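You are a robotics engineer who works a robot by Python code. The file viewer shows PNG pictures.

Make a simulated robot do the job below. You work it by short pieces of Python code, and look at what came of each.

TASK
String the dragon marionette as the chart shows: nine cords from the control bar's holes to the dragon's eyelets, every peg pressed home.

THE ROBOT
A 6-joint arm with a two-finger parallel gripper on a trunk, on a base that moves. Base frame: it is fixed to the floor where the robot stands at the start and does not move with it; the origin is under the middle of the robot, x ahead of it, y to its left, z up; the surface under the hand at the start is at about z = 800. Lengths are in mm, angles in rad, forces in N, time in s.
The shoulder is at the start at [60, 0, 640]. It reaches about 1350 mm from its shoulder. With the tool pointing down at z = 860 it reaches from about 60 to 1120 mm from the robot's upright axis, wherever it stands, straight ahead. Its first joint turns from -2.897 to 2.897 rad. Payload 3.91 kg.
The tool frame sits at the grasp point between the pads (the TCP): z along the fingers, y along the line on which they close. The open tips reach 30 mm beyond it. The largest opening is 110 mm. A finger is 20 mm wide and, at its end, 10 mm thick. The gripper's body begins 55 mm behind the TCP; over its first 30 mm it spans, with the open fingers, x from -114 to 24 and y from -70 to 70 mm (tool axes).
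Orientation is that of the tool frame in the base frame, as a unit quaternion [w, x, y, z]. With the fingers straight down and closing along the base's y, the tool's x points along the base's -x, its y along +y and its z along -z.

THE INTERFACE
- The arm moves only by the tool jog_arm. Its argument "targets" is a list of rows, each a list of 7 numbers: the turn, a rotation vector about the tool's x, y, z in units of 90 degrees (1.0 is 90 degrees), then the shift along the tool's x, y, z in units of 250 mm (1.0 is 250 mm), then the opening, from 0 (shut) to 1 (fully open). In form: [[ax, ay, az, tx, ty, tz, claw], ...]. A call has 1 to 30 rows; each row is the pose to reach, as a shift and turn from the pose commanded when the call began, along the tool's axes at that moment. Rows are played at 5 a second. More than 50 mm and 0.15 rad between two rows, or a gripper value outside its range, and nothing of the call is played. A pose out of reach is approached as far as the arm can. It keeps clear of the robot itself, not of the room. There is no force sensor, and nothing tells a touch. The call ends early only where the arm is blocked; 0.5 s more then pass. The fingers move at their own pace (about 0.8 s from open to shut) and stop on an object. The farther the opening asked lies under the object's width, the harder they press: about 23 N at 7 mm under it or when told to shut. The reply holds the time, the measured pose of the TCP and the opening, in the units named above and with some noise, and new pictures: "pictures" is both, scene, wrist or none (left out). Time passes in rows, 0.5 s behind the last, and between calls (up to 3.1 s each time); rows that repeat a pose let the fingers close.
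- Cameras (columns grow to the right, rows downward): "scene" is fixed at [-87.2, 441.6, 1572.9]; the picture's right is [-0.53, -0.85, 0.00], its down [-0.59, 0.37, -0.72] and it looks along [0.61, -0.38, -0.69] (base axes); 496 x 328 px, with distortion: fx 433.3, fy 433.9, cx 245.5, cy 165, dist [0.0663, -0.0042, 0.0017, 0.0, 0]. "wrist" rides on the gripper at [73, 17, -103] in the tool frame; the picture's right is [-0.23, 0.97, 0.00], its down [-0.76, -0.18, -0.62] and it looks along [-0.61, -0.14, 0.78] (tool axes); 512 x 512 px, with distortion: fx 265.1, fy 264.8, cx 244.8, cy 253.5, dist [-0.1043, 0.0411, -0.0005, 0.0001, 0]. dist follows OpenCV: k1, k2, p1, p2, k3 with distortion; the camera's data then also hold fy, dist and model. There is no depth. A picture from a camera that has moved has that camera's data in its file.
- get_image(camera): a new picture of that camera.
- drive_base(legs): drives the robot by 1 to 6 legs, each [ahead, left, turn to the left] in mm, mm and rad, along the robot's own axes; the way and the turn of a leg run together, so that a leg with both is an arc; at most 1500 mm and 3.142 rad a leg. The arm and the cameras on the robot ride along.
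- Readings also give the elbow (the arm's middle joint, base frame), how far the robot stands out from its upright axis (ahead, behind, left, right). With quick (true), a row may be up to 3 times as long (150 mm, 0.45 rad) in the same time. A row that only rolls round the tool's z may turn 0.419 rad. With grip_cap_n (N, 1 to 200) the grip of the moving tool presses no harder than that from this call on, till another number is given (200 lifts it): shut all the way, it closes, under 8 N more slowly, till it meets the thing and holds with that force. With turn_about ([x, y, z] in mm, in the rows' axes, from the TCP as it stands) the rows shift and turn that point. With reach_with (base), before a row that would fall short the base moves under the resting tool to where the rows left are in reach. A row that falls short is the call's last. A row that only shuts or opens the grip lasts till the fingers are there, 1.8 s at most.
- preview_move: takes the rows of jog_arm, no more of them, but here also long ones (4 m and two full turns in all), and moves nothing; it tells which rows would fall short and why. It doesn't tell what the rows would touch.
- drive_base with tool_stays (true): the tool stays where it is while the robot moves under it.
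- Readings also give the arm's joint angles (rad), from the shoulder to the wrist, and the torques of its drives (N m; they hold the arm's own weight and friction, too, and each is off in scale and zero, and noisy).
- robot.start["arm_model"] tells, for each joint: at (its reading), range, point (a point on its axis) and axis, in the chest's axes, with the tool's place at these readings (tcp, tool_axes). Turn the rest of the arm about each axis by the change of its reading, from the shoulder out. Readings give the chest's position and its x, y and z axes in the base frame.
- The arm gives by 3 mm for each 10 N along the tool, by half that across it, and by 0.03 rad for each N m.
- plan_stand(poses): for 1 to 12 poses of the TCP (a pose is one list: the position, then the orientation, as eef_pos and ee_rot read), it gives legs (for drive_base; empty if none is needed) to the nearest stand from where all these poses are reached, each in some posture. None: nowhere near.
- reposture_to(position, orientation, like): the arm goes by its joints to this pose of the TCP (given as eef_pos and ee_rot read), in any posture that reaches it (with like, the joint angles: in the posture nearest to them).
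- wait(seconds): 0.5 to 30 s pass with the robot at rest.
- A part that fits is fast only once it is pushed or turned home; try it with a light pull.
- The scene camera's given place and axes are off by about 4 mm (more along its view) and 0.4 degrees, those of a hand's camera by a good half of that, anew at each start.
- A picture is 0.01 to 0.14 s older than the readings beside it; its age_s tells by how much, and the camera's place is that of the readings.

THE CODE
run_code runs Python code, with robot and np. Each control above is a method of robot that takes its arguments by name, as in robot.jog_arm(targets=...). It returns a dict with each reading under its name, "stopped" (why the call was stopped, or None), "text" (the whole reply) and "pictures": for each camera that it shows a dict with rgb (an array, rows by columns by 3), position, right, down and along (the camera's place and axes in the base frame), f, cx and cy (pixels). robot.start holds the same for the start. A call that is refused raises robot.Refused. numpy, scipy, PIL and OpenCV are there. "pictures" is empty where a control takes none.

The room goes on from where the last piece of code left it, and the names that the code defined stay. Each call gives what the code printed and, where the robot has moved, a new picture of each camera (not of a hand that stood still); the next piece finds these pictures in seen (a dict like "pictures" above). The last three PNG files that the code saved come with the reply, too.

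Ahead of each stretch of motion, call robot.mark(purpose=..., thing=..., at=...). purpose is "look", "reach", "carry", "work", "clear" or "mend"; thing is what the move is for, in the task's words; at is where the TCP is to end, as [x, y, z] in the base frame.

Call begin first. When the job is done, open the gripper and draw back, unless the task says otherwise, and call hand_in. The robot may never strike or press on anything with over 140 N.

Request:
begin()

```text
The code runs in /workdir/runs/start0.
time_s: 0.0
eef_pos: [539.3, 89.2, 1164.5]
ee_rot: [-0.001, -0.001, 1.0, 0.0]
opening: 110.2
joint angles: [-0.185, -0.155, 0.0, 1.557, 0.0, 1.74, 0.185]
joint torques: [-1.29, -14.85, -1.15, -19.22, -0.01, -0.08, -0.22]
elbow: [14.2, -9.5, 1231.9]
robot x, y, heading: [0.3, 1.0, 0.005]
stands out: [663.0, 305.0, 305.0, 305.0]
chest position: [60.6, 1.3, 640.2]
chest axes: [[1.0, 0.0, -0.0022], [0.0, 1.0, -0.0002], [0.0022, 0.0002, 1.0]]
at 0 s; pictures: scene, wrist
```

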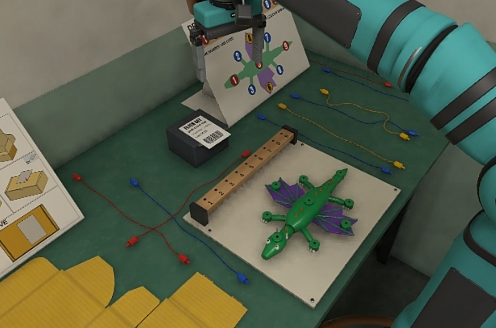

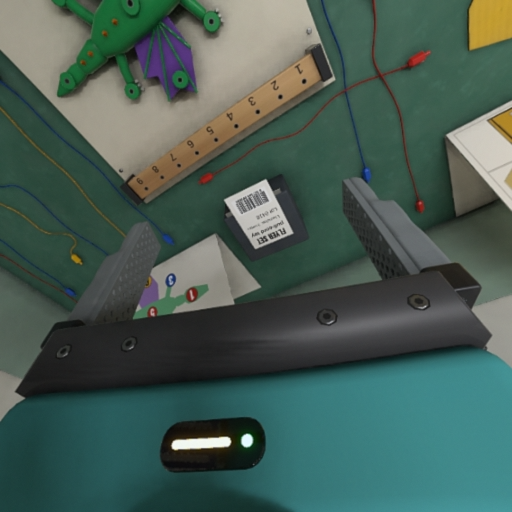

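```python
import cv2, os, json
from PIL import Image
print(robot.start.keys())
for k,v in robot.start.items():
    if k!='pictures': print(k, v)
for c,p in robot.start['pictures'].items():
    print(c,{k:(v if k!='rgb' else v.shape) for k,v in p.items()})
def up(rgb,name,s=3,box=None):
    im=Image.fromarray(rgb)
    if box: im=im.crop(box)
    im=im.resize((int(im.width*s),int(im.height*s)),Image.BICUBIC); im.save(name); return name
up(robot.start['pictures']['scene']['rgb'],'s.png',3)
up(robot.start['pictures']['wrist']['rgb'],'w.png',2.5)
print(os.listdir('.'))
```

```text
dict_keys(['stopped', 'text', 'time_s', 'eef_pos', 'ee_rot', 'opening', 'joint angles', 'joint torques', 'elbow', 'robot x, y, heading', 'stands out', 'chest position', 'chest axes', 'pictures', 'arm_model'])
stopped None
text time_s: 0.0
eef_pos: [539.3, 89.2, 1164.5]
ee_rot: [-0.001, -0.001, 1.0, 0.0]
opening: 110.2
joint angles: [-0.185, -0.155, 0.0, 1.557, 0.0, 1.74, 0.185]
joint torques: [-1.29, -14.85, -1.15, -19.22, -0.01, -0.08, -0.22]
elbow: [14.2, -9.5, 1231.9]
robot x, y, heading: [0.3, 1.0, 0.005]
stands out: [663.0, 305.0, 305.0, 305.0]
chest position: [60.6, 1.3, 640.2]
chest axes: [[1.0, 0.0, -0.0022], [0.0, 1.0, -0.0002], [0.0022, 0.0002, 1.0]]
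time_s 0.0
eef_pos [539.3, 89.2, 1164.5]
ee_rot [-0.001, -0.001, 1.0, 0.0]
opening 110.2
joint angles [-0.185, -0.155, 0.0, 1.557, 0.0, 1.74, 0.185]
joint torques [-1.29, -14.85, -1.15, -19.22, -0.01, -0.08, -0.22]
elbow [14.2, -9.5, 1231.9]
robot x, y, heading [0.3, 1.0, 0.005]
stands out [663.0, 305.0, 305.0, 305.0]
chest position [60.6, 1.3, 640.2]
chest axes [[1.0, 0.0, -0.0022], [0.0, 1.0, -0.0002], [0.0022, 0.0002, 1.0]]
arm_model {'at': [-0.185, -0.15603, 0.0, 1.55631, -0.00035, 1.74027, 0.18518], 'range': [[-2.86234, 2.86234], [-1.46608, 2.05949], [0.0, 0.0], [0.03491, 2.56563], [-2.86234, 2.86234], [-2.00713, 2.00713], [-3.00197, 3.00197]], 'point': [[-1.1, -0.1, -149.3], [-1.4, -0.1, 0.7], [-28.9, -5.3, 176.3], [-48.3, -8.8, 593.3], [113.4, 21.5, 669.0], [473.7, 88.9, 732.9], [473.9, 88.9, 662.9]], 'axis': [[0.0022, 0.0002, -1.0], [-0.184, 0.9829, -0.0002], [0.0, 0.0, 0.0], [-0.184, 0.9829, -0.0002], [0.9683, 0.1813, 0.1719], [-0.184, 0.9829, -0.0004], [0.0033, 0.0002, -1.0]], 'slides': [False, False, False, False, False, False, False], 'tcp': [474.4, 89.0, 527.9], 'tool_axes': [[-1.0, 0.0001, -0.0033], [0.0001, 1.0, 0.0002], [0.0033, 0.0002, -1.0]]}
scene {'position': array([ -87.2,  441.6, 1572.9]), 'right': array([-0.529 , -0.8486,  0.    ]), 'down': array([-0.5874,  0.3662, -0.7217]), 'along': array([ 0.6125, -0.3818, -0.6922]), 'f': 433.3, 'cx': 245.5, 'cy': 165.0, 'fy': 433.9, 'dist': array([ 0.0663, -0.0042,  0.0017,  0.    ,  0.    ]), 'model': 'radial', 'age_s': 0.038, 'rgb': (328, 496, 3)}
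wrist {'position': array([ 467.5,  105.5, 1267.5]), 'right': array([2.270e-01, 9.739e-01, 5.000e-04]), 'down': array([ 0.7628, -0.1781,  0.6217]), 'along': array([ 0.6055, -0.1408, -0.7833]), 'f': 265.1, 'cx': 244.8, 'cy': 253.5, 'fy': 264.8, 'dist': array([-1.043e-01,  4.110e-02, -5.000e-04,  1.000e-04,  0.000e+00]), 'model': 'radial', 'age_s': 0.043, 'rgb': (512, 512, 3)}
['now.json', '.link', '.new', '.mark', 's.png', 'w.png', '.shown', 'printed.txt', 'pics']
at 0 s; pictures: s.png, w.png
```

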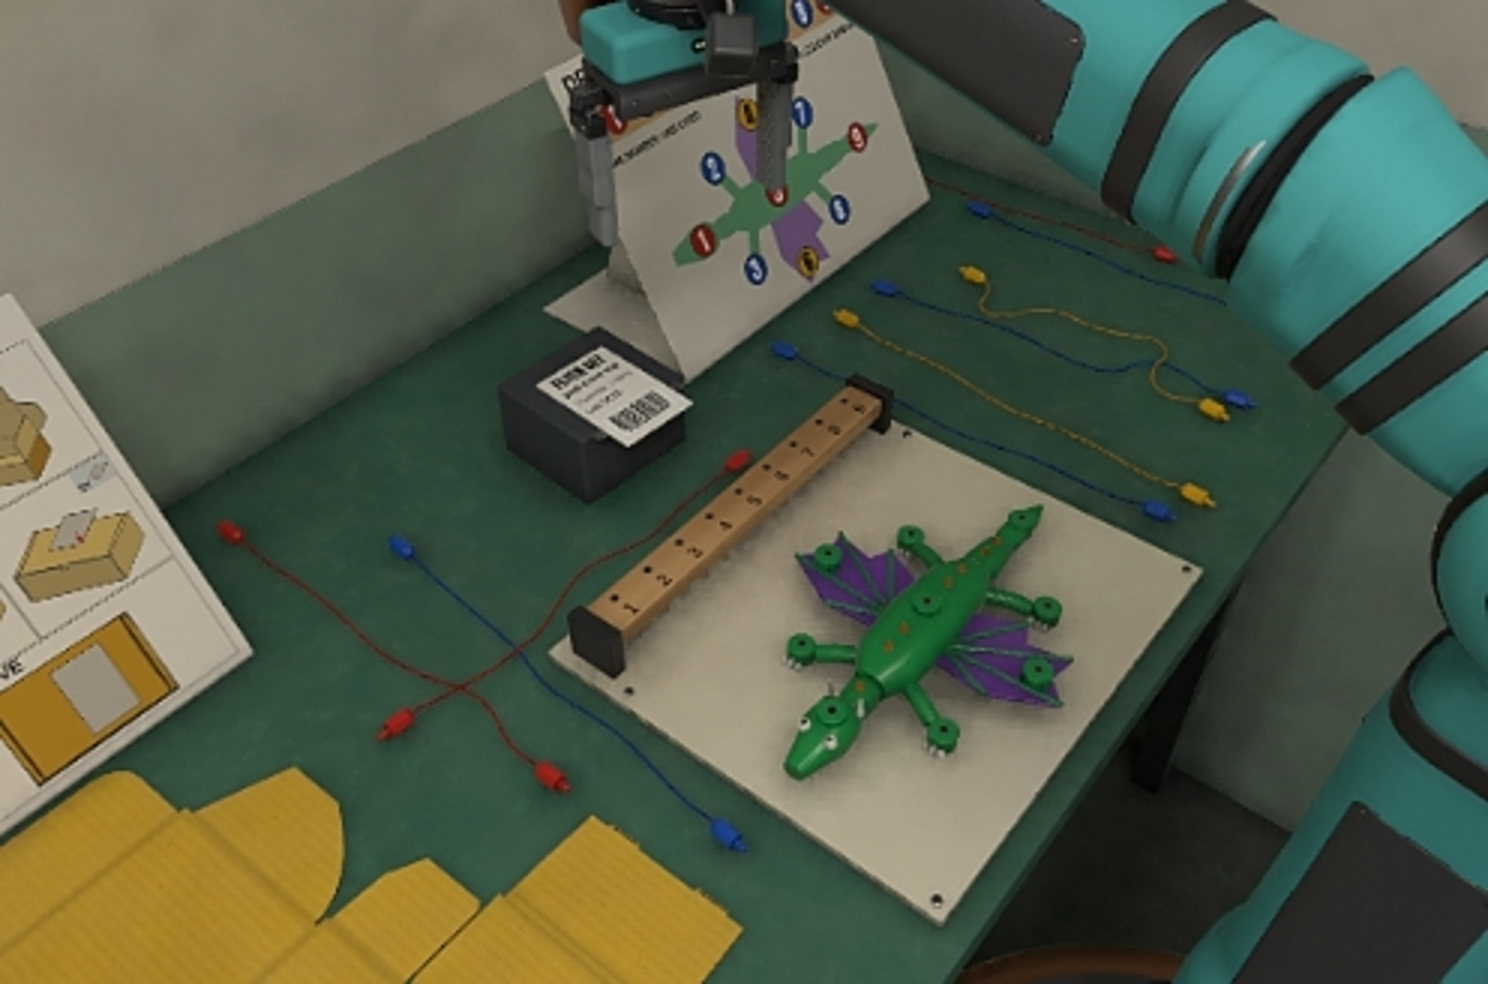

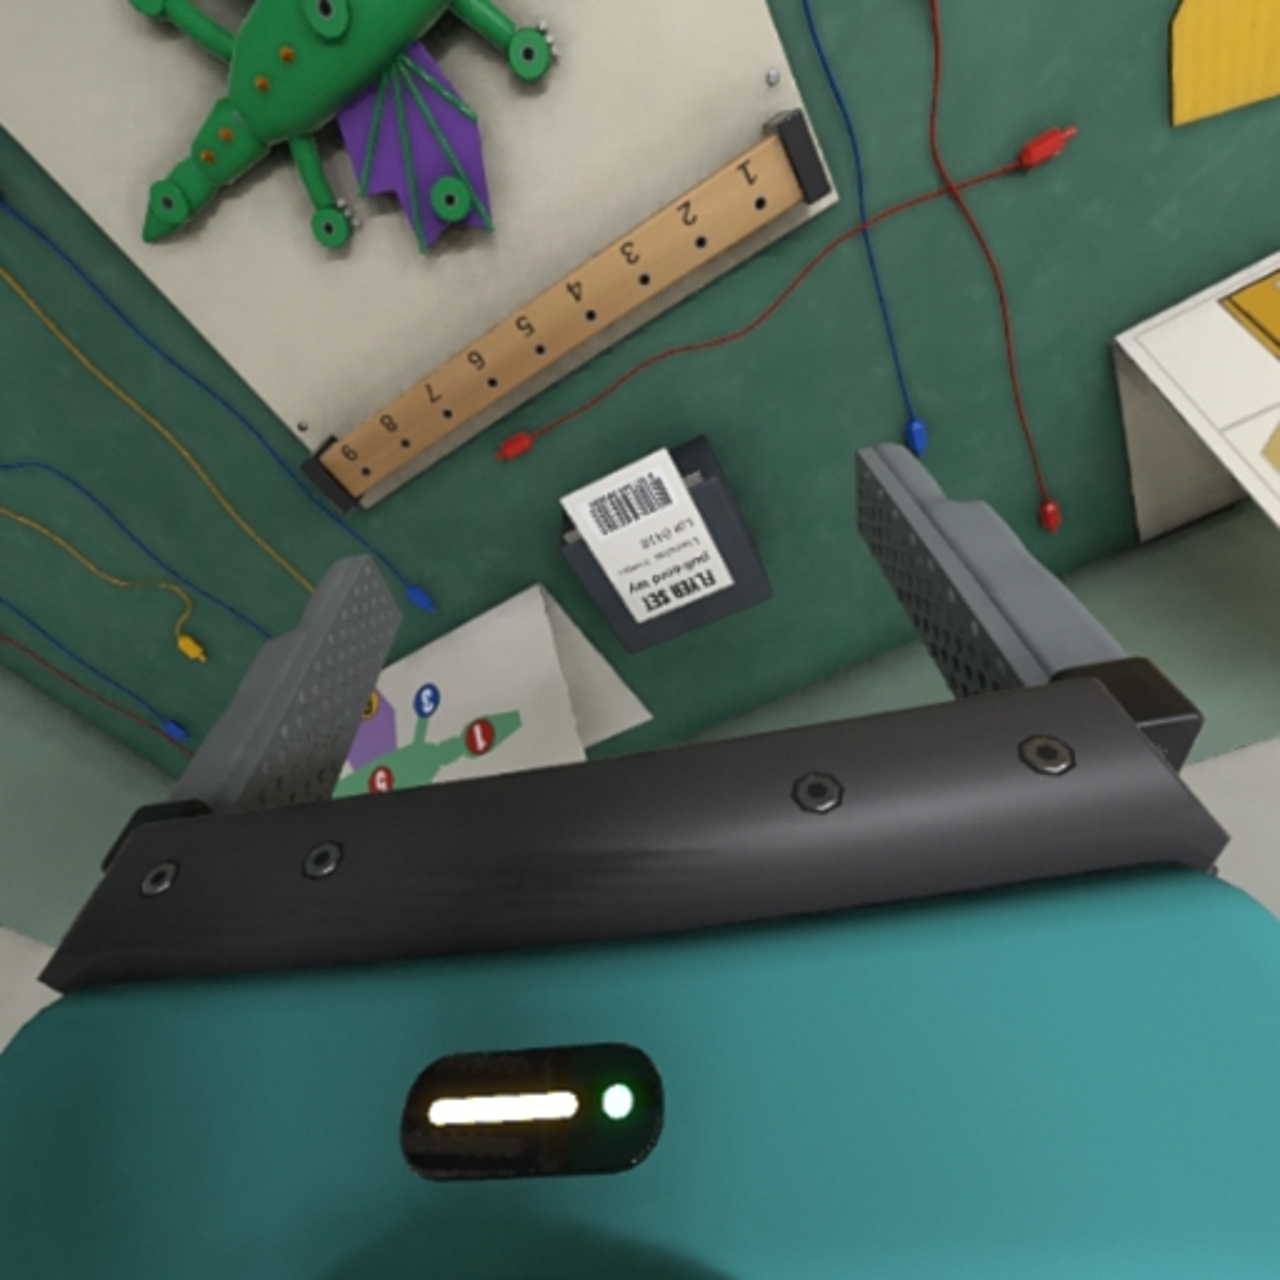

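```python
from scipy.spatial.transform import Rotation as Rot
np.set_printoptions(precision=2,suppress=True,linewidth=160)
def K(p): return np.array([[p['f'],0,p['cx']],[0,p.get('fy',p['f']),p['cy']],[0,0,1.]])
def Rc(p): return np.stack([p['right'],p['down'],p['along']],1)
def ray(p,uv):
    uv=np.asarray(uv,float).reshape(-1,1,2)
    n=cv2.undistortPointsIter(uv,K(p),np.array(p['dist'],float),None,None,(cv2.TERM_CRITERIA_COUNT|cv2.TERM_CRITERIA_EPS,50,1e-9)).reshape(-1,2)
    d=np.c_[n,np.ones(len(n))]@Rc(p).T
    return d/np.linalg.norm(d,axis=1,keepdims=True)
def bp(p,uv,z):
    d=ray(p,uv); t=(z-p['position'][2])/d[:,2]
    o=p['position']+d*t[:,None]
    return o[0] if np.ndim(uv)==1 else o
def proj(p,X):
    X=np.asarray(X,float); Xc=(X.reshape(-1,3)-p['position'])@Rc(p)
    uv=cv2.projectPoints(Xc.reshape(-1,1,3),np.zeros(3),np.zeros(3),K(p),np.array(p['dist'],float))[0].reshape(-1,2)
    return uv[0] if X.ndim==1 else uv
def tri(obs):
    A=np.zeros((3,3));b=np.zeros(3)
    for p,uv in obs:
        d=ray(p,uv)[0];M=np.eye(3)-np.outer(d,d);A+=M;b+=M@p['position']
    X=np.linalg.solve(A,b)
    return X,[np.round(proj(p,X)-uv,1) for p,uv in obs]
def avg(cam,n=6):
    ps=[]
    for i in range(n):
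        r=robot.get_image(camera=cam); ps.append(r['pictures'][cam] if 'pictures' in r else r)
    p=dict(ps[-1]); p['rgb']=np.mean([q['rgb'].astype(float) for q in ps],0).round().astype(np.uint8)
    for k in ['position','right','down','along']: p[k]=np.mean([q[k] for q in ps],0)
    return p
r=robot.get_image(camera='scene'); print(r.keys(), r.get('text'))
S0=avg('scene',8); W0=avg('wrist',8)
up(S0['rgb'],'a.png',6,(170,0,330,130))
up(S0['rgb'],'b.png',6,(170,110,410,310))
up(S0['rgb'],'c.png',6,(240,40,460,190))
```

```text
dict_keys(['stopped', 'text', 'taken', 'pictures']) taken
at 0 s; pictures: a.png, b.png, c.png
```

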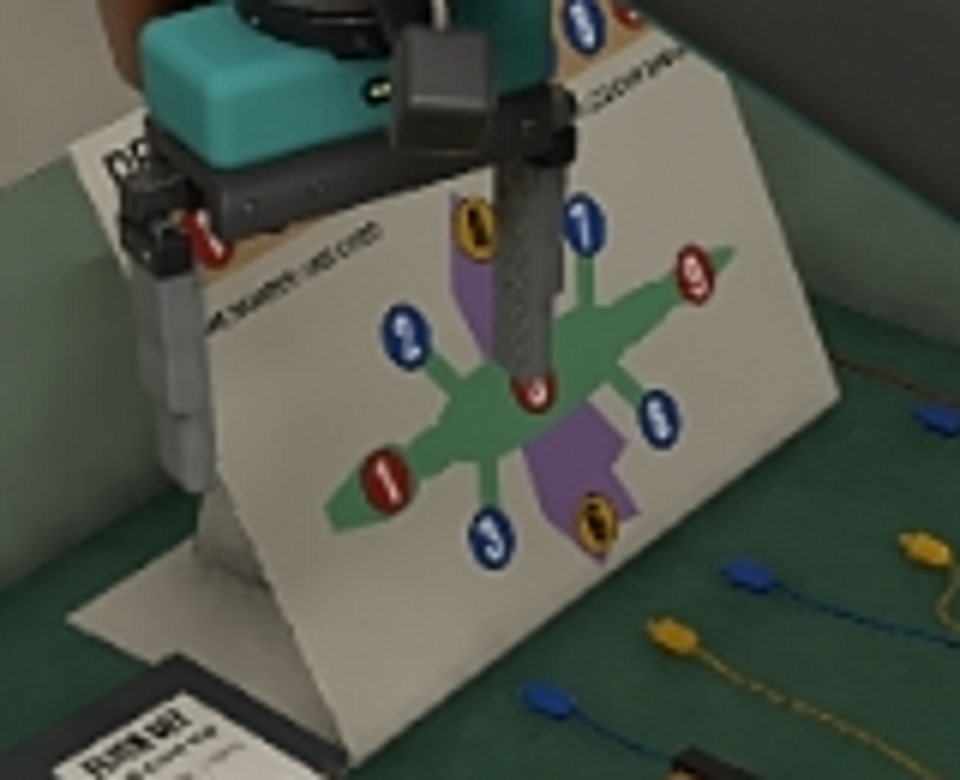

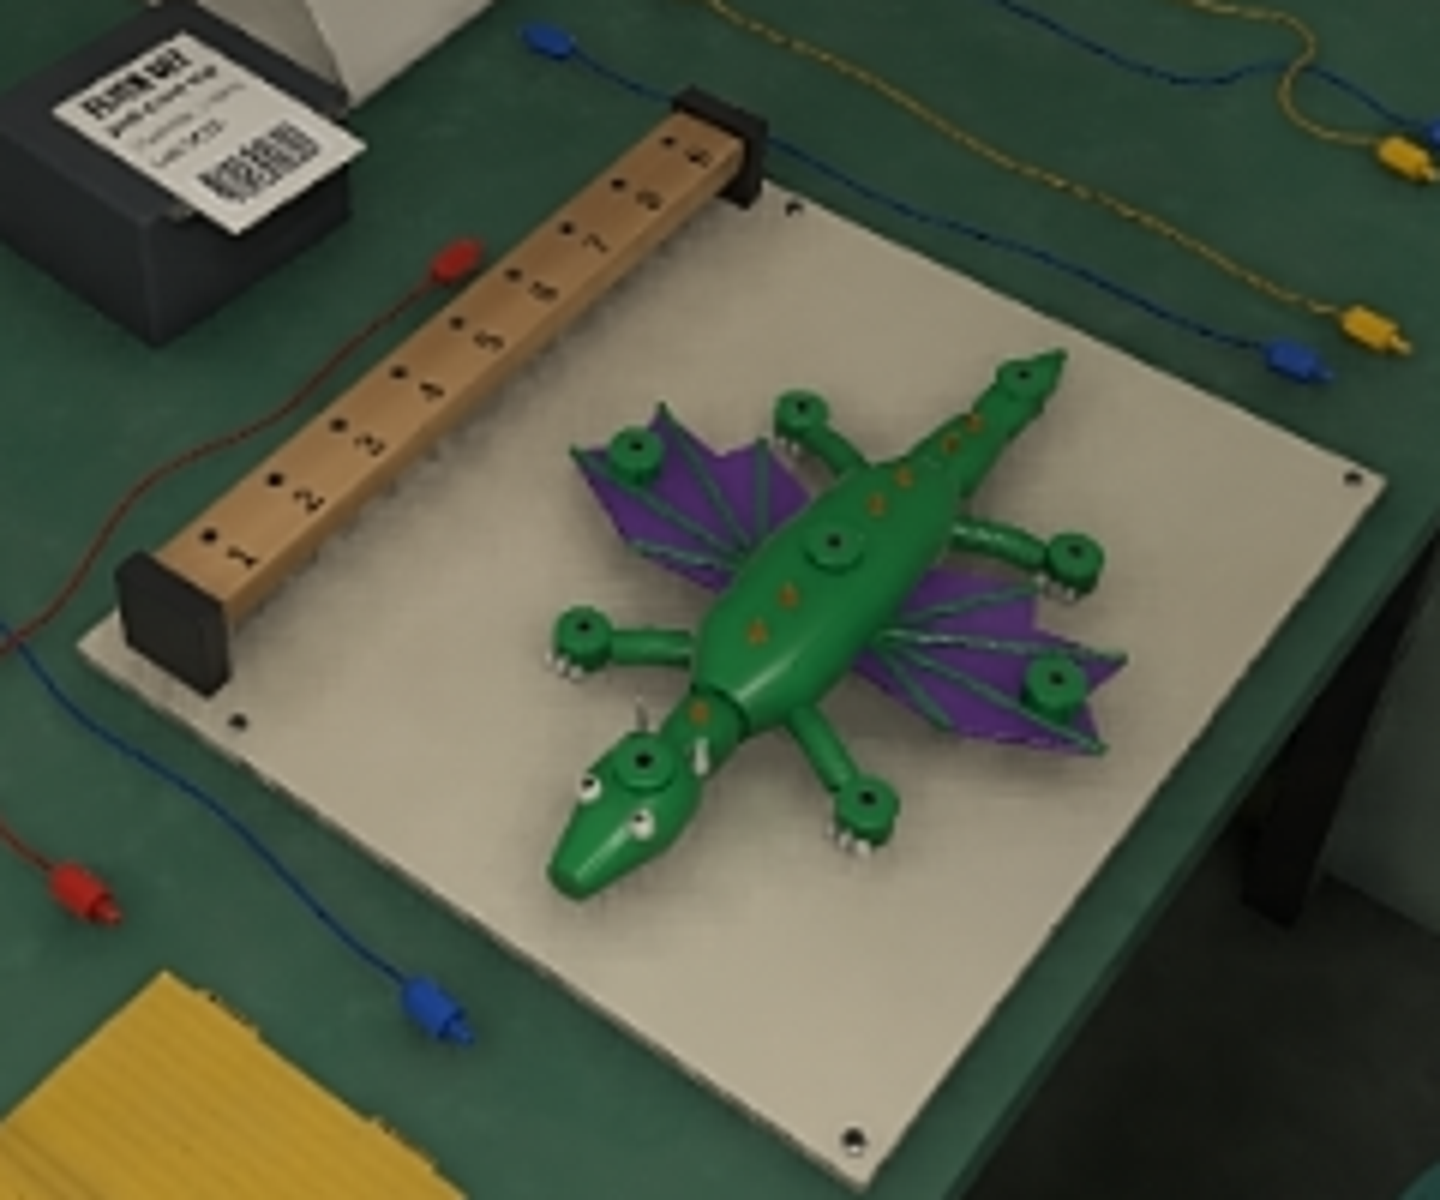

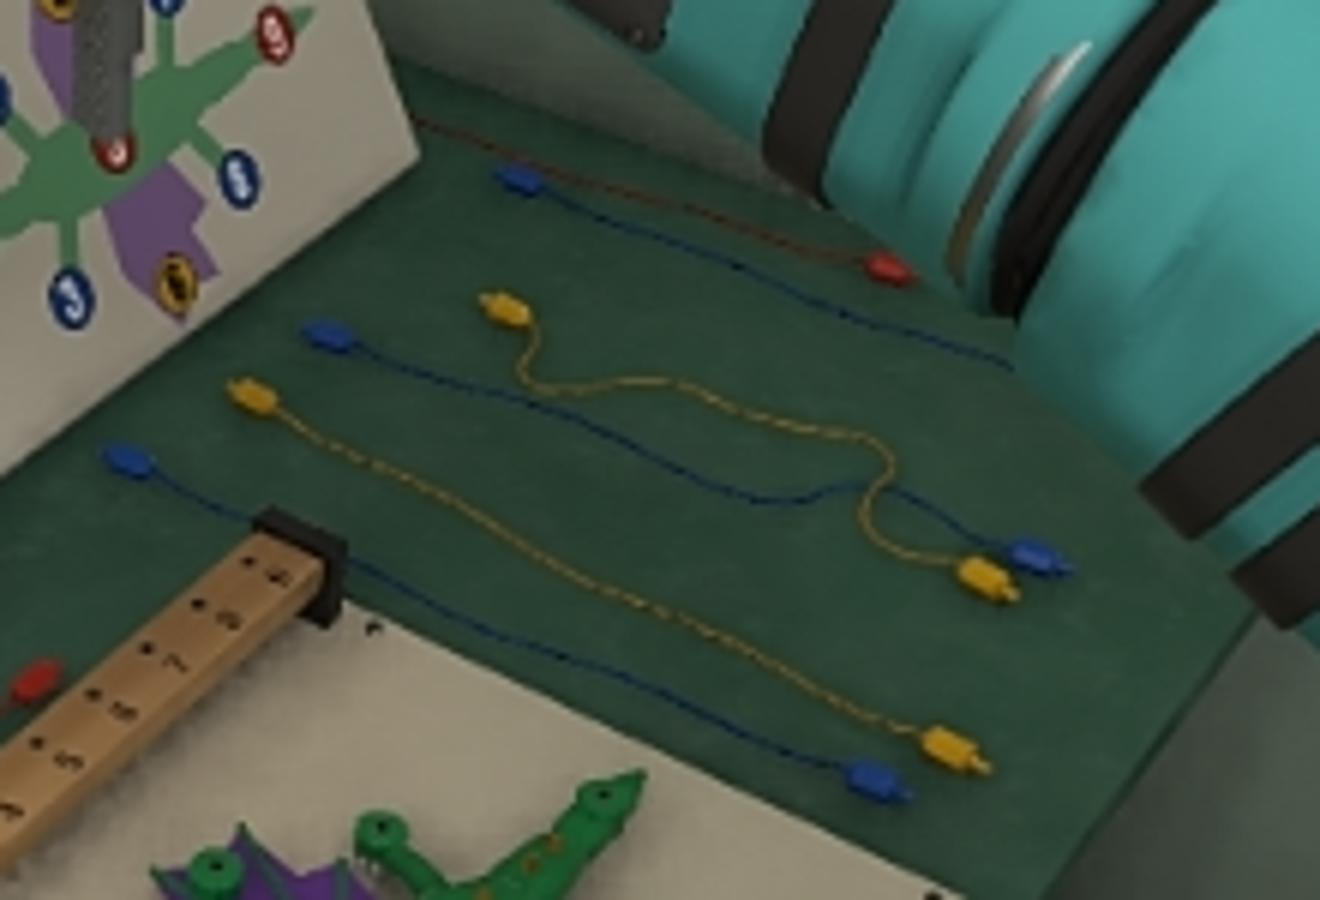

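```python
def sb(x,y): return np.array([170+(x+.5)/6-.5,110+(y+.5)/6-.5])
def ww(x,y): return np.array([(x+.5)/2.5-.5,(y+.5)/2.5-.5])
sh=[sb(*q) for q in [(208,536),(274,479),(337,424),(398,372),(456,322),(512,274),(566,228),(617,184),(668,141)]]
wh=[ww(*q) for q in [(760,203),(700,241),(644,279),(590,315),(540,349),(492,382),(447,413),(405,443),(365,471)]]
for i,(a,b) in enumerate(zip(sh,wh)): print(i+1,tri([(S0,a),(W0,b)]))
for n,a,b in [('e2',sb(583,626),ww(528,54)),('e4',sb(636,446),ww(450,199)),('e7',sb(801,406),ww(329,228)),('e9',sb(1022,374),ww(167,203)),('e5',sb(833,541),ww(325,8)),('scr',sb(237,720),ww(772,77)),('scr2',sb(794,207),ww(302,427))]:
    print(n,tri([(S0,a),(W0,b)]))
def s3(x,y): return np.array([(x+.5)/3-.5,(y+.5)/3-.5])
for n,a,b in [('red',s3(399,722),ww(1043,148)),('red',s3(737,461),ww(516,445)),('blue',s3(401,548),ww(916,434)),('red',s3(229,533),ww(1049,513)),('blue',s3(784,351),ww(419,597)),('yel',s3(973,274),ww(189,646))]:
    print(n,tri([(S0,a),(W0,b)]))
def top(p,z,x0,x1,y0,y1,s=1.):
    # picture: up=+x, left=+y
    xs=x1-np.arange(int((x1-x0)*s))/s; ys=y1-np.arange(int((y1-y0)*s))/s
    X,Y=np.meshgrid(xs,ys,indexing='ij'); P=np.stack([X,Y,np.full_like(X,z)],-1).reshape(-1,3)
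    Xc=(P-p['position'])@Rc(p); x=Xc[:,0]/Xc[:,2]; y=Xc[:,1]/Xc[:,2]; r2=x*x+y*y; d=p['dist']
    k=1+d[0]*r2+d[1]*r2*r2
    u=p['f']*(x*k+2*d[2]*x*y+d[3]*(r2+2*x*x))+p['cx']; v=p['fy']*(y*k+d[2]*(r2+2*y*y)+2*d[3]*x*y)+p['cy']
    u[(Xc[:,2]<1)|(r2>3)]=-9
    return cv2.remap(p['rgb'],u.reshape(X.shape).astype('f4'),v.reshape(X.shape).astype('f4'),cv2.INTER_CUBIC)
def grid(im,x0,x1,y0,y1,s,step=50):
    im=im.copy(); o=im.copy()
    for x in np.arange(np.ceil(x0/step)*step,x1,step):
        r=int(round((x1-x)*s)); cv2.line(o,(0,r),(im.shape[1],r),(255,255,255),1)
    for y in np.arange(np.ceil(y0/step)*step,y1,step):
        c=int(round((y1-y)*s)); cv2.line(o,(c,0),(c,im.shape[0]),(255,255,255),1)
    im=cv2.addWeighted(im,.8,o,.2,0)
    for x in np.arange(np.ceil(x0/step)*step,x1,step): cv2.putText(im,'%d'%x,(2,int((x1-x)*s)-2),0,.45,(255,255,0),1)
    for y in np.arange(np.ceil(y0/step)*step,y1,step): cv2.putText(im,'%d'%y,(int((y1-y)*s)+2,12),0,.45,(255,255,0),1)
    return im
def topv(p,z,box,s,name,step=50):
    Image.fromarray(grid(top(p,z,*box,s),*box,s,step)).save(name)
topv(S0,805,(250,1000,-700,550),1.25,'a.png')
topv(W0,805,(250,1000,-700,550),1.25,'b.png')
```

```text
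1 (array([515.6 , 176.87, 842.92]), [array([-0.7, -0.2]), array([-1. , -0.5])])
2 (array([527.68, 141.55, 842.86]), [array([-0.5, -0.1]), array([-0.7, -0.4])])
3 (array([540.54, 106.33, 842.51]), [array([-0.5, -0.1]), array([-0.8, -0.3])])
4 (array([553.27,  70.64, 841.62]), [array([-0.4, -0. ]), array([-0.6, -0.2])])
5 (array([565.7 ,  35.51, 841.39]), [array([-0.4, -0. ]), array([-0.6, -0.2])])
6 (array([578.56,  -0.29, 840.49]), [array([-0.3,  0. ]), array([-0.5, -0.1])])
7 (array([591.1 , -35.95, 839.9 ]), [array([-0.2,  0. ]), array([-0.3, -0.1])])
8 (array([604.26, -71.76, 838.75]), [array([-0.1,  0. ]), array([-0.1, -0. ])])
9 (array([ 616.67, -107.81,  838.4 ]), [array([-0., -0.]), array([-0., -0.])])
e2 (array([421.99,  69.05, 816.86]), [array([-0.5,  0. ]), array([-0.8, -0.3])])
e4 (array([475.27,   8.47, 833.48]), [array([-0.4,  0.1]), array([-0.6, -0.1])])
e7 (array([471.67, -72.24, 815.57]), [array([-0.3,  0.1]), array([-0.5, -0. ])])
e9 (array([ 435.33, -158.03,  819.98]), [array([-0., -0.]), array([ 0., -0.])])
e5 (array([386.31, -18.14, 846.84]), [array([-0.3,  0.1]), array([-0.6, -0.2])])
scr (array([460.4 , 196.53, 805.7 ]), [array([-0.6, -0.1]), array([-0.8, -0.4])])
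scr2 (array([ 586.11, -158.37,  799.04]), [array([-0.1,  0. ]), array([-0.1, -0. ])])
red (array([525.84, 349.54, 803.58]), [array([-1.1, -0.5]), array([-1.4, -1. ])])
red (array([639.03,  -9.4 , 796.01]), [array([-0.4, -0. ]), array([-0.5, -0.2])])
blue (array([693.26, 282.99, 799.61]), [array([-0.6, -0.4]), array([-0.7, -0.7])])
red (array([784.73, 395.69, 799.76]), [array([-0.6, -0.5]), array([-0.6, -0.7])])
blue (array([ 756.23, -138.19,  789.81]), [array([ 0., -0.]), array([ 0., -0.])])
yel (array([ 749.55, -369.76,  801.56]), [array([ 0.3, -0.4]), array([ 0.6, -0.4])])
at 0 s; pictures: a.png, b.png
```

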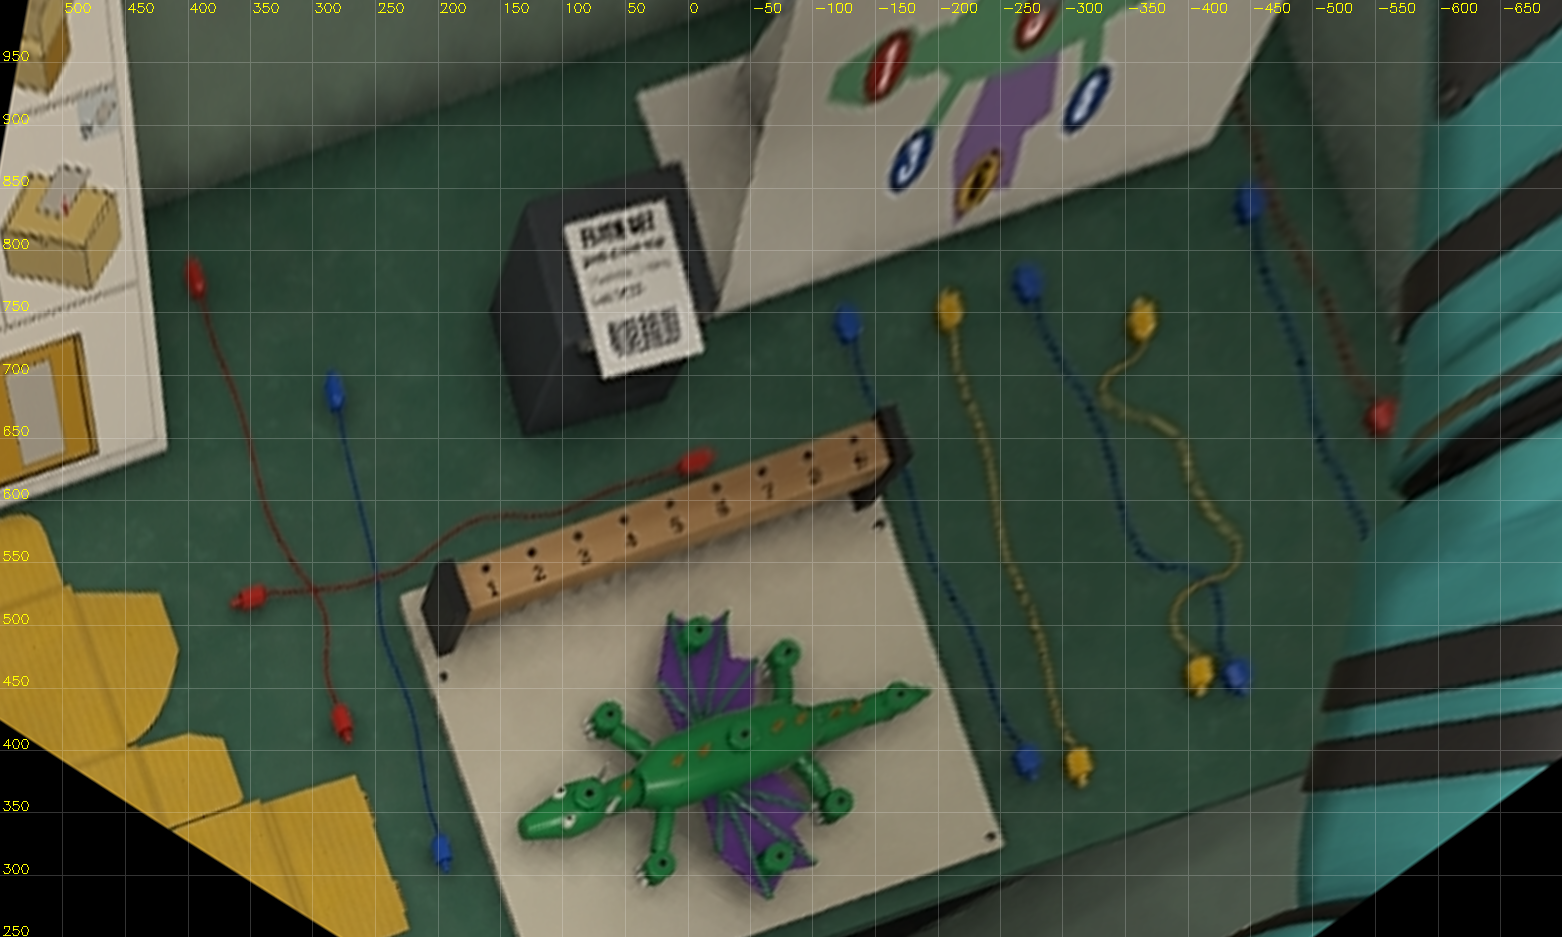

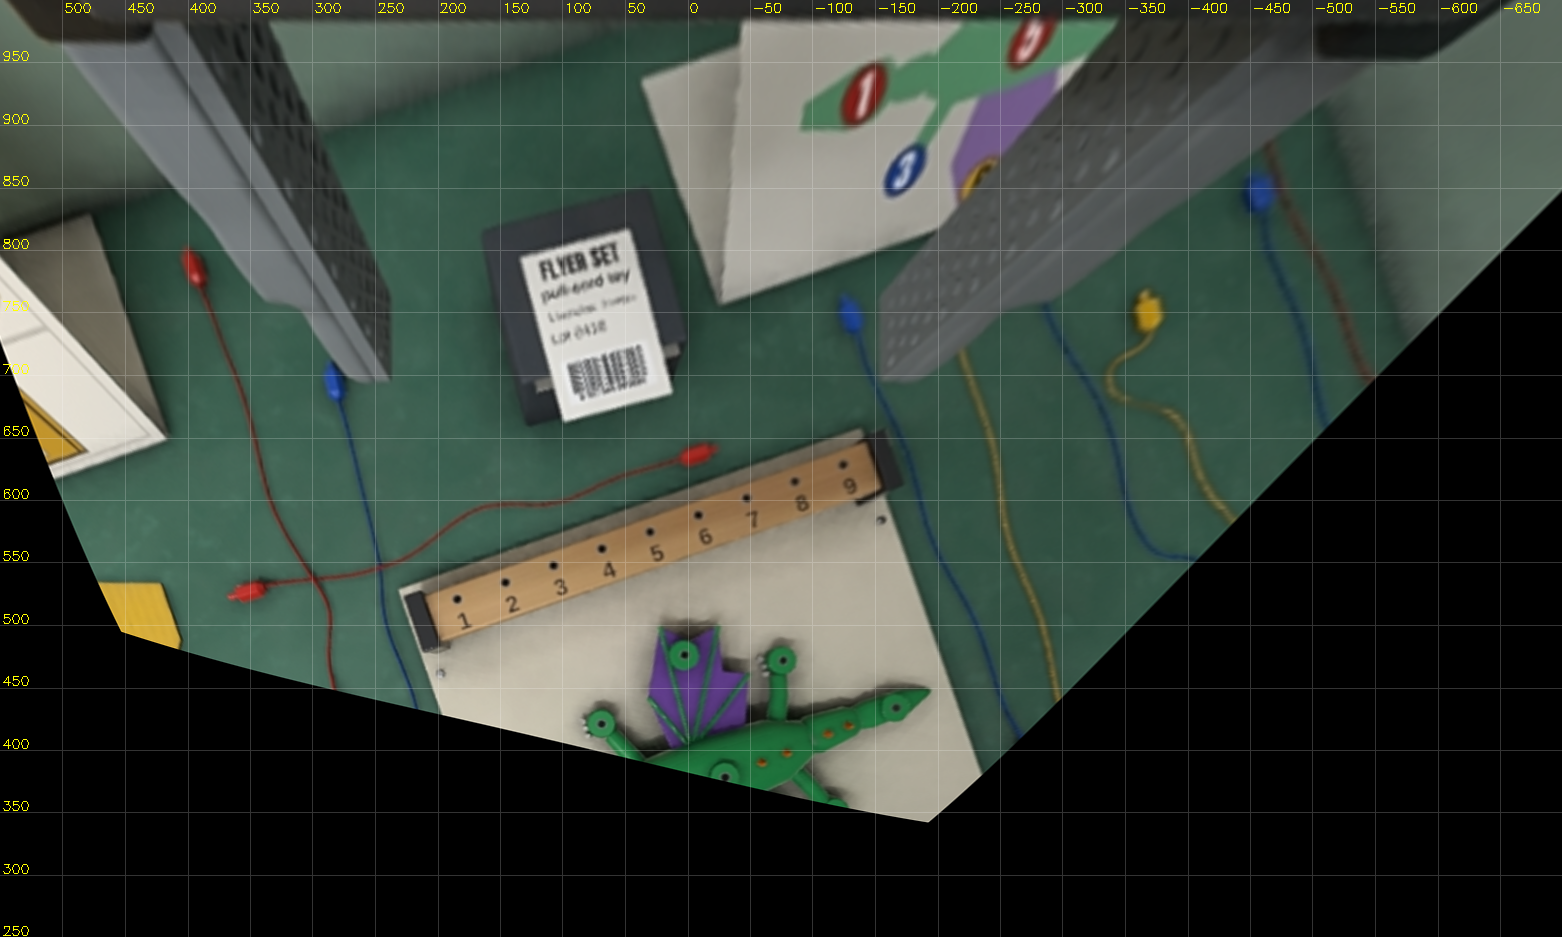

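```python
def Rq(q): return Rot.from_quat([q[1],q[2],q[3],q[0]]).as_matrix()
def qR(R):
    q=Rot.from_matrix(R).as_quat(); return [q[3],q[0],q[1],q[2]]
def crop(p,c,half,s,pts=None,lines=None,gam=1.):
    x0=int(round(c[0]-half[0]));y0=int(round(c[1]-half[1]))
    im=np.array(Image.fromarray(p['rgb']).crop((x0,y0,x0+2*half[0],y0+2*half[1])).resize((2*half[0]*s,2*half[1]*s),Image.BICUBIC))
    if gam!=1: im=(255*(im/255.)**gam).astype(np.uint8)
    f=lambda uv:tuple(int(round(t)) for t in ((np.array(uv)-[x0,y0]+.5)*s-.5))
    for uv in (pts if pts is not None else []): cv2.drawMarker(im,f(uv),(255,0,255),cv2.MARKER_CROSS,9,1)
    for a,b in (lines or []): cv2.line(im,f(a),f(b),(255,255,0),1)
    return im,(x0,y0)
R0=Rq(robot.start['ee_rot']);P0=np.array(robot.start['eef_pos'])
import itertools
def boxlines(p,P,R,lo,hi):
    cs=list(itertools.product([0,1],repeat=3));L=[]
    pt=lambda c:proj(p,P+R@np.where(c,hi,lo))
    for a in cs:
        for b in cs:
            if a<b and sum(abs(np.array(a)-b))==1: L.append((pt(a),pt(b)))
    return L
im,o=crop(S0,(230,45),(70,50),9,pts=[proj(S0,P0),proj(S0,P0+R0@[73,17,-103])],lines=boxlines(S0,P0,R0,[-114,-70,-85],[24,70,-55]),gam=.7)
Image.fromarray(im).save('a.png')
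im,o=crop(S0,(230,45),(70,50),9,gam=.7)
Image.fromarray(im).save('b.png')
```

```text
at 0 s; pictures: a.png, b.png
```

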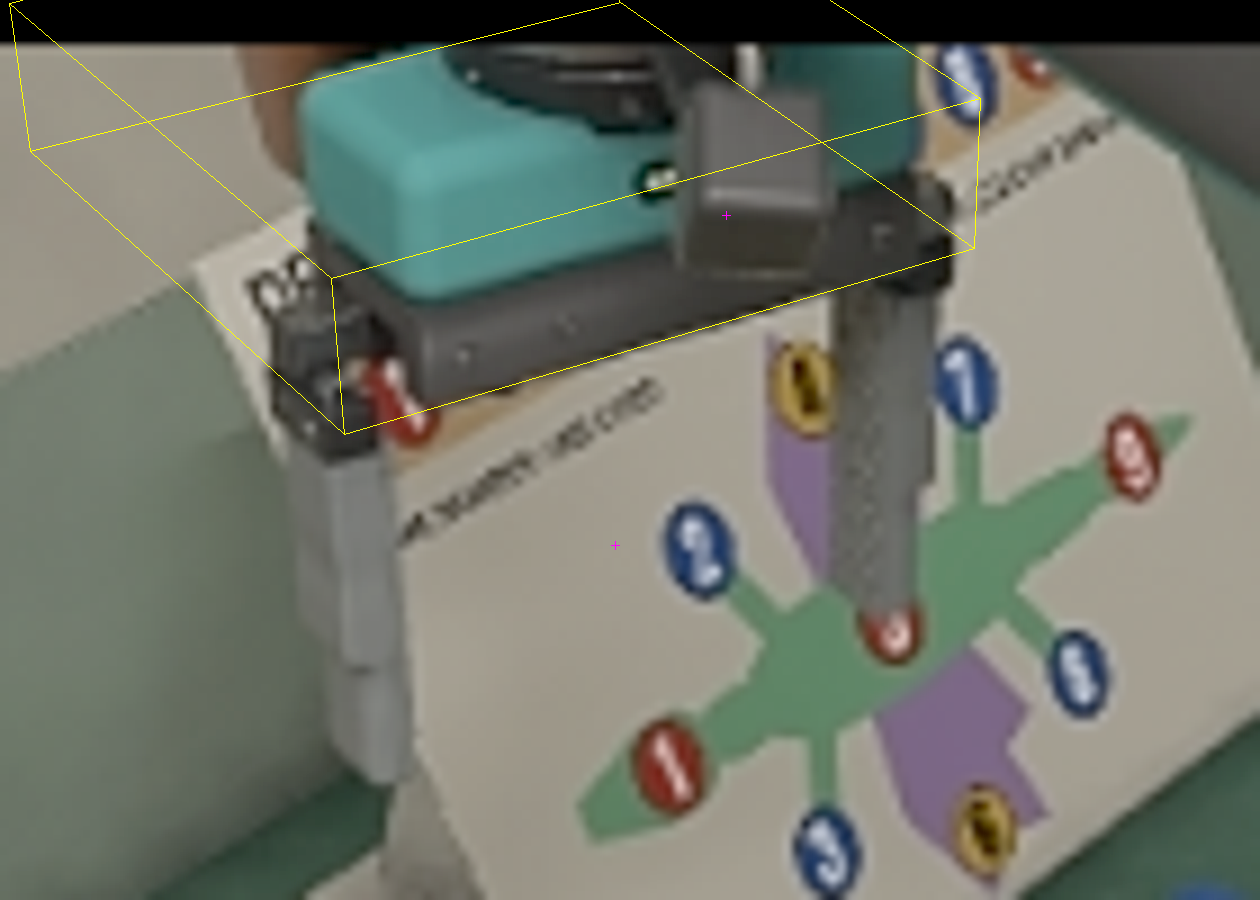

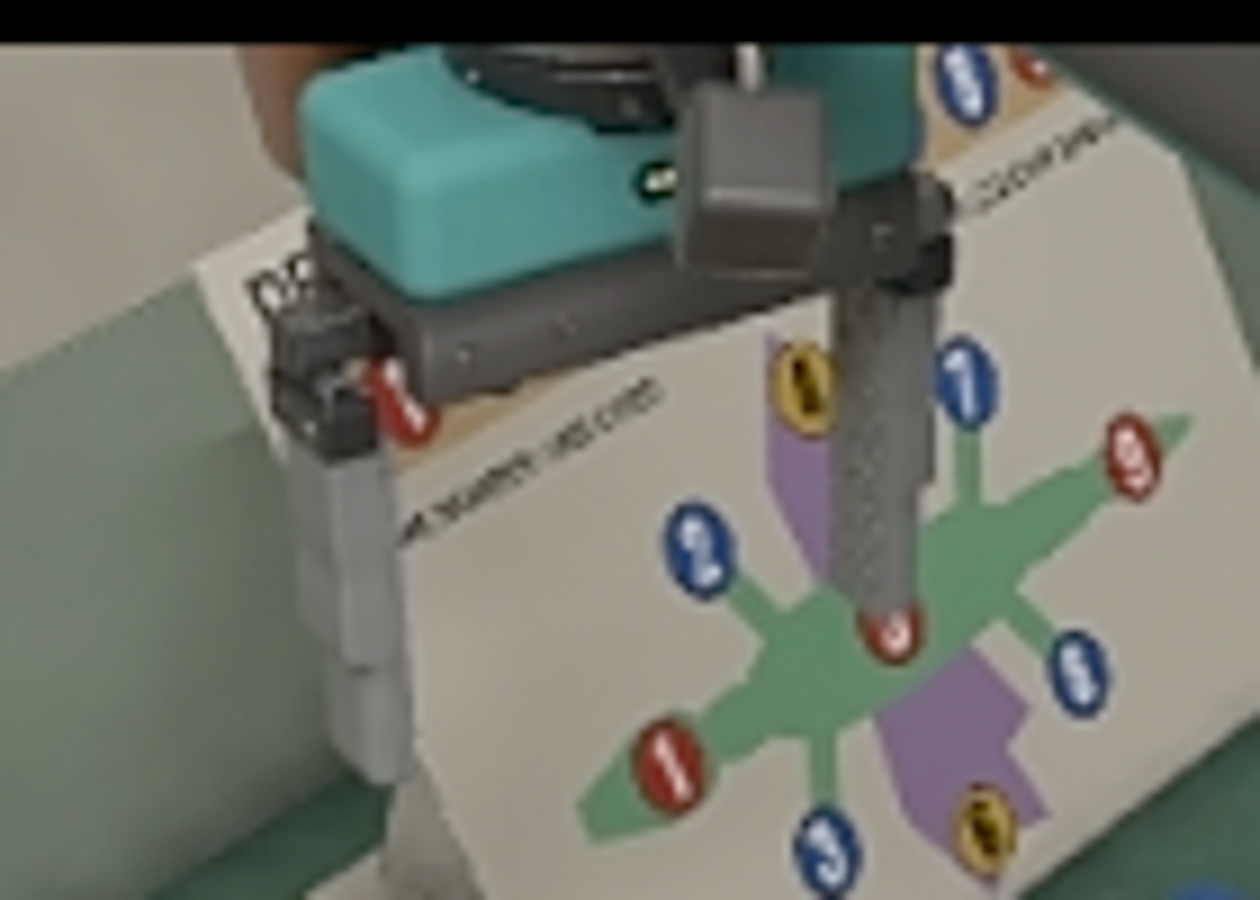

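```python
for i in range(4):
    r=robot.get_image(camera='wrist'); p=r['pictures']['wrist']; print(p['position'],p['along'].tolist(),p['age_s'],p['rgb'][100:103,100,0], r['taken'])
am=robot.start['arm_model']
AT=np.array(am['at']);PT=np.array(am['point']);AX=np.array(am['axis']);RG=np.array(am['range'])
CH=np.array(robot.start['chest position']);CR=np.array(robot.start['chest axes']).T
JI=[0,1,3,4,5,6]
def fk(q,full=False):
    R=np.eye(3);t=np.zeros(3);pts=[];axs=[]
    for i in range(7):
        pts.append(CH+CR@(R@PT[i]+t)); axs.append(CR@R@AX[i])
        if i==2: continue
        Ri=Rot.from_rotvec(AX[i]/np.linalg.norm(AX[i])*(q[i]-AT[i])).as_matrix()
        t=t+R@(PT[i]-Ri@PT[i]); R=R@Ri
    P=CH+CR@(R@np.array(am['tcp'])+t); Rt=CR@R@np.array(am['tool_axes']).T
    return (P,Rt,np.array(pts),np.array(axs)) if full else (P,Rt)
def ik(P,R,q0,it=40):
    q=np.array(q0,float)
    for k in range(it):
        p,r,pts,axs=fk(q,True)
        e=np.r_[(P-p)/500,Rot.from_matrix(R@r.T).as_rotvec()]
        if np.linalg.norm(e)<1e-4: break
        J=np.stack([np.r_[np.cross(axs[i],p-pts[i])/500,axs[i]] for i in JI],1)
        dq=J.T@np.linalg.solve(J@J.T+1e-4*np.eye(6),e); m=np.abs(dq).max()
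        q[JI]+=dq*min(1,.4/m)
    return q,np.linalg.norm(e)
q0=np.array(robot.start['joint angles']); print(fk(q0,True))
TH=np.radians(19.6);U=np.array([np.cos(TH),np.sin(TH),0]);V=np.array([-np.sin(TH),np.cos(TH),0]);Z=np.array([0,0,1.])
for n,uv in [('edge',s3(958,984)),('edge',s3(1100,760)),('edge',s3(1200,610)),('edge',s3(1340,425)),('back',s3(175,505)),('back',s3(590,252)),('right',s3(930,152)),('right',s3(1090,210))]:
    X=bp(S0,uv,797); print(n,X,X@U,X@V)
```

```text
[ 467.5  105.5 1267.5] [0.6055, -0.1408, -0.7833] 0.043 [180 181 181] 
[ 467.5  105.5 1267.5] [0.6055, -0.1408, -0.7833] 0.043 [164 164 164] 
[ 467.5  105.5 1267.5] [0.6055, -0.1408, -0.7833] 0.043 [170 171 173] 
[ 467.5  105.5 1267.5] [0.6055, -0.1408, -0.7833] 0.043 [179 179 179] 
(array([ 536.69,   90.58, 1166.17]), array([[-1., -0., -0.],
       [-0.,  1.,  0.],
       [ 0.,  0., -1.]]), array([[  59.17,    1.17,  490.9 ],
       [  59.2 ,    1.2 ,  640.9 ],
       [  32.27,   -3.93,  816.59],
       [  14.21,   -7.27, 1233.66],
       [ 176.2 ,   23.07, 1308.71],
       [ 536.75,   90.5 , 1371.17],
       [ 536.69,   90.49, 1301.17]]), array([[ 0.  ,  0.  , -1.  ],
       [-0.18,  0.98,  0.  ],
       [ 0.  ,  0.  ,  0.  ],
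       [-0.18,  0.98,  0.  ],
       [ 0.97,  0.18,  0.17],
       [-0.18,  0.98,  0.  ],
       [-0.  ,  0.  , -1.  ]]))
edge [160.63 127.4  797.  ] 194.05830078107076 66.1323976911925
edge [235.48 -61.54 797.  ] 201.19033256937917 -136.96878986025266
edge [ 298.45 -226.    797.  ] 205.34137749103064 -313.0165986025643
edge [ 390.9  -496.51  797.  ] 201.69170763793738 -598.8668966734999
back [842.29 423.17 797.  ] 935.4384311373983 116.09998842213382
back [1002.08  -51.69  797.  ] 926.6774155669702 -384.8478929854209
right [ 977.17 -490.05  797.  ] 756.1600273592014 -789.4518308218669
right [ 781.17 -560.17  797.  ] 547.9986204207006 -789.753827128807
at 0 s; pictures: none, as the robot has not moved
```

```python
class St: pass
st=St(); st.P=np.array(robot.start['eef_pos'],float); st.R=Rq([0,0,1,0]); st.g=1.0; st.q=q0.copy(); st.last=robot.start
LOG=[]
def hd(az): return np.array([np.cos(np.radians(az)),np.sin(np.radians(az)),0.])
def ori(az,tilt):
    # az: heading (deg) of the tool's -x side; tilt>0: fingers lean toward that heading (camera goes low), tilt<0: camera goes high
    h=hd(az);a=np.radians(tilt)
    z=-Z*np.cos(a)+h*np.sin(a); x=-h*np.cos(a)-Z*np.sin(a)
    return np.stack([x,np.cross(z,x),z],1)
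def ang(Ra,Rb): return np.linalg.norm(Rot.from_matrix(Ra.T@Rb).as_rotvec())
def rows_of(poses):
    out=[]
    for P,R,g in poses:
        out.append([float(t) for t in np.r_[Rot.from_matrix(st.R.T@R).as_rotvec()/(np.pi/2),st.R.T@(P-st.P)/250,g]])
    return out
def line(P,R,g,n=None,v=42,w=.125):
    n=n or int(np.ceil(max(np.linalg.norm(P-st.P)/v,ang(st.R,R)/w,1)*1.15+.5))
    rv=Rot.from_matrix(st.R.T@R).as_rotvec()
    t=np.arange(1,n+1)/n; wv=np.minimum(1,np.minimum(np.arange(1,n+1),np.arange(n,0,-1))/1.7); s=np.cumsum(wv)/wv.sum()
    return [(st.P+(P-st.P)*k,st.R@Rot.from_rotvec(rv*k).as_matrix(),st.g+(g-st.g)*k) for k in s]
def play(poses,pictures='none',**kw):
    while poses:
        part,poses=poses[:30],poses[30:]
        r=robot.jog_arm(targets=rows_of(part),pictures=pictures,**kw)
        st.P,st.R,st.g=part[-1]; st.last=r; st.q=np.array(r['joint angles'])
        st.mP=np.array(r['eef_pos']);st.mR=Rq(r['ee_rot'])
        LOG.append((st.P.copy(),st.R.copy(),st.g,{k:v for k,v in r.items() if k!='pictures'}))
        if r['stopped']: print('STOPPED',r['stopped'],r['text']); return r
    print('t',r['time_s'],'cmd',st.P,'err',st.mP-st.P,'rot err deg',np.degrees(Rot.from_matrix(st.mR@st.R.T).as_rotvec()),'open',r['opening'])
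    return r
Pn=np.array([520,-240,1090.]);Rn=ori(12,24)
ps=line(Pn,Rn,1.0)
print(len(ps),ik(Pn,Rn,st.q))
print(robot.preview_move(targets=rows_of(ps))['text'])
robot.mark(purpose='look',thing='chart and the cords on the right',at=Pn.tolist())
r=play(ps); print(r['text'])
S1=avg('scene',8);W1=avg('wrist',8)
up(S1['rgb'],'a.png',3);up(W1['rgb'],'b.png',2.5)
```

```text
10 (array([ 0.6 , -0.23,  0.  ,  1.79,  0.31,  1.29, -0.85]), np.float64(1.978251390601979e-07))
every row is in reach
t 2.7 cmd [ 520. -240. 1090.] err [ 0.2 -2.9 -1.6] rot err deg [-0.07 -0.03 -0.05] open 110.2
time_s: 2.7
eef_pos: [520.2, -242.9, 1088.4]
ee_rot: [0.207, -0.102, 0.973, 0.021]
opening: 110.2
joint angles: [0.6, -0.229, 0.0, 1.792, 0.311, 1.29, -0.853]
joint torques: [-1.09, -12.26, -1.24, -20.31, 0.44, -0.36, -0.23]
elbow: [-11.7, 47.5, 1227.5]
joints allow a turn about the tool's z of: [3.84, -2.094]
robot x, y, heading: [0.3, 1.0, 0.005]
stands out: [619.0, 305.0, 305.0, 328.0]
chest position: [60.3, 0.9, 640.3]
chest axes: [[1.0, 0.0, -0.0018], [0.0, 1.0, 0.0005], [0.0018, -0.0005, 1.0]]
at 3 s; pictures: scene, wrist, a.png, b.png
```

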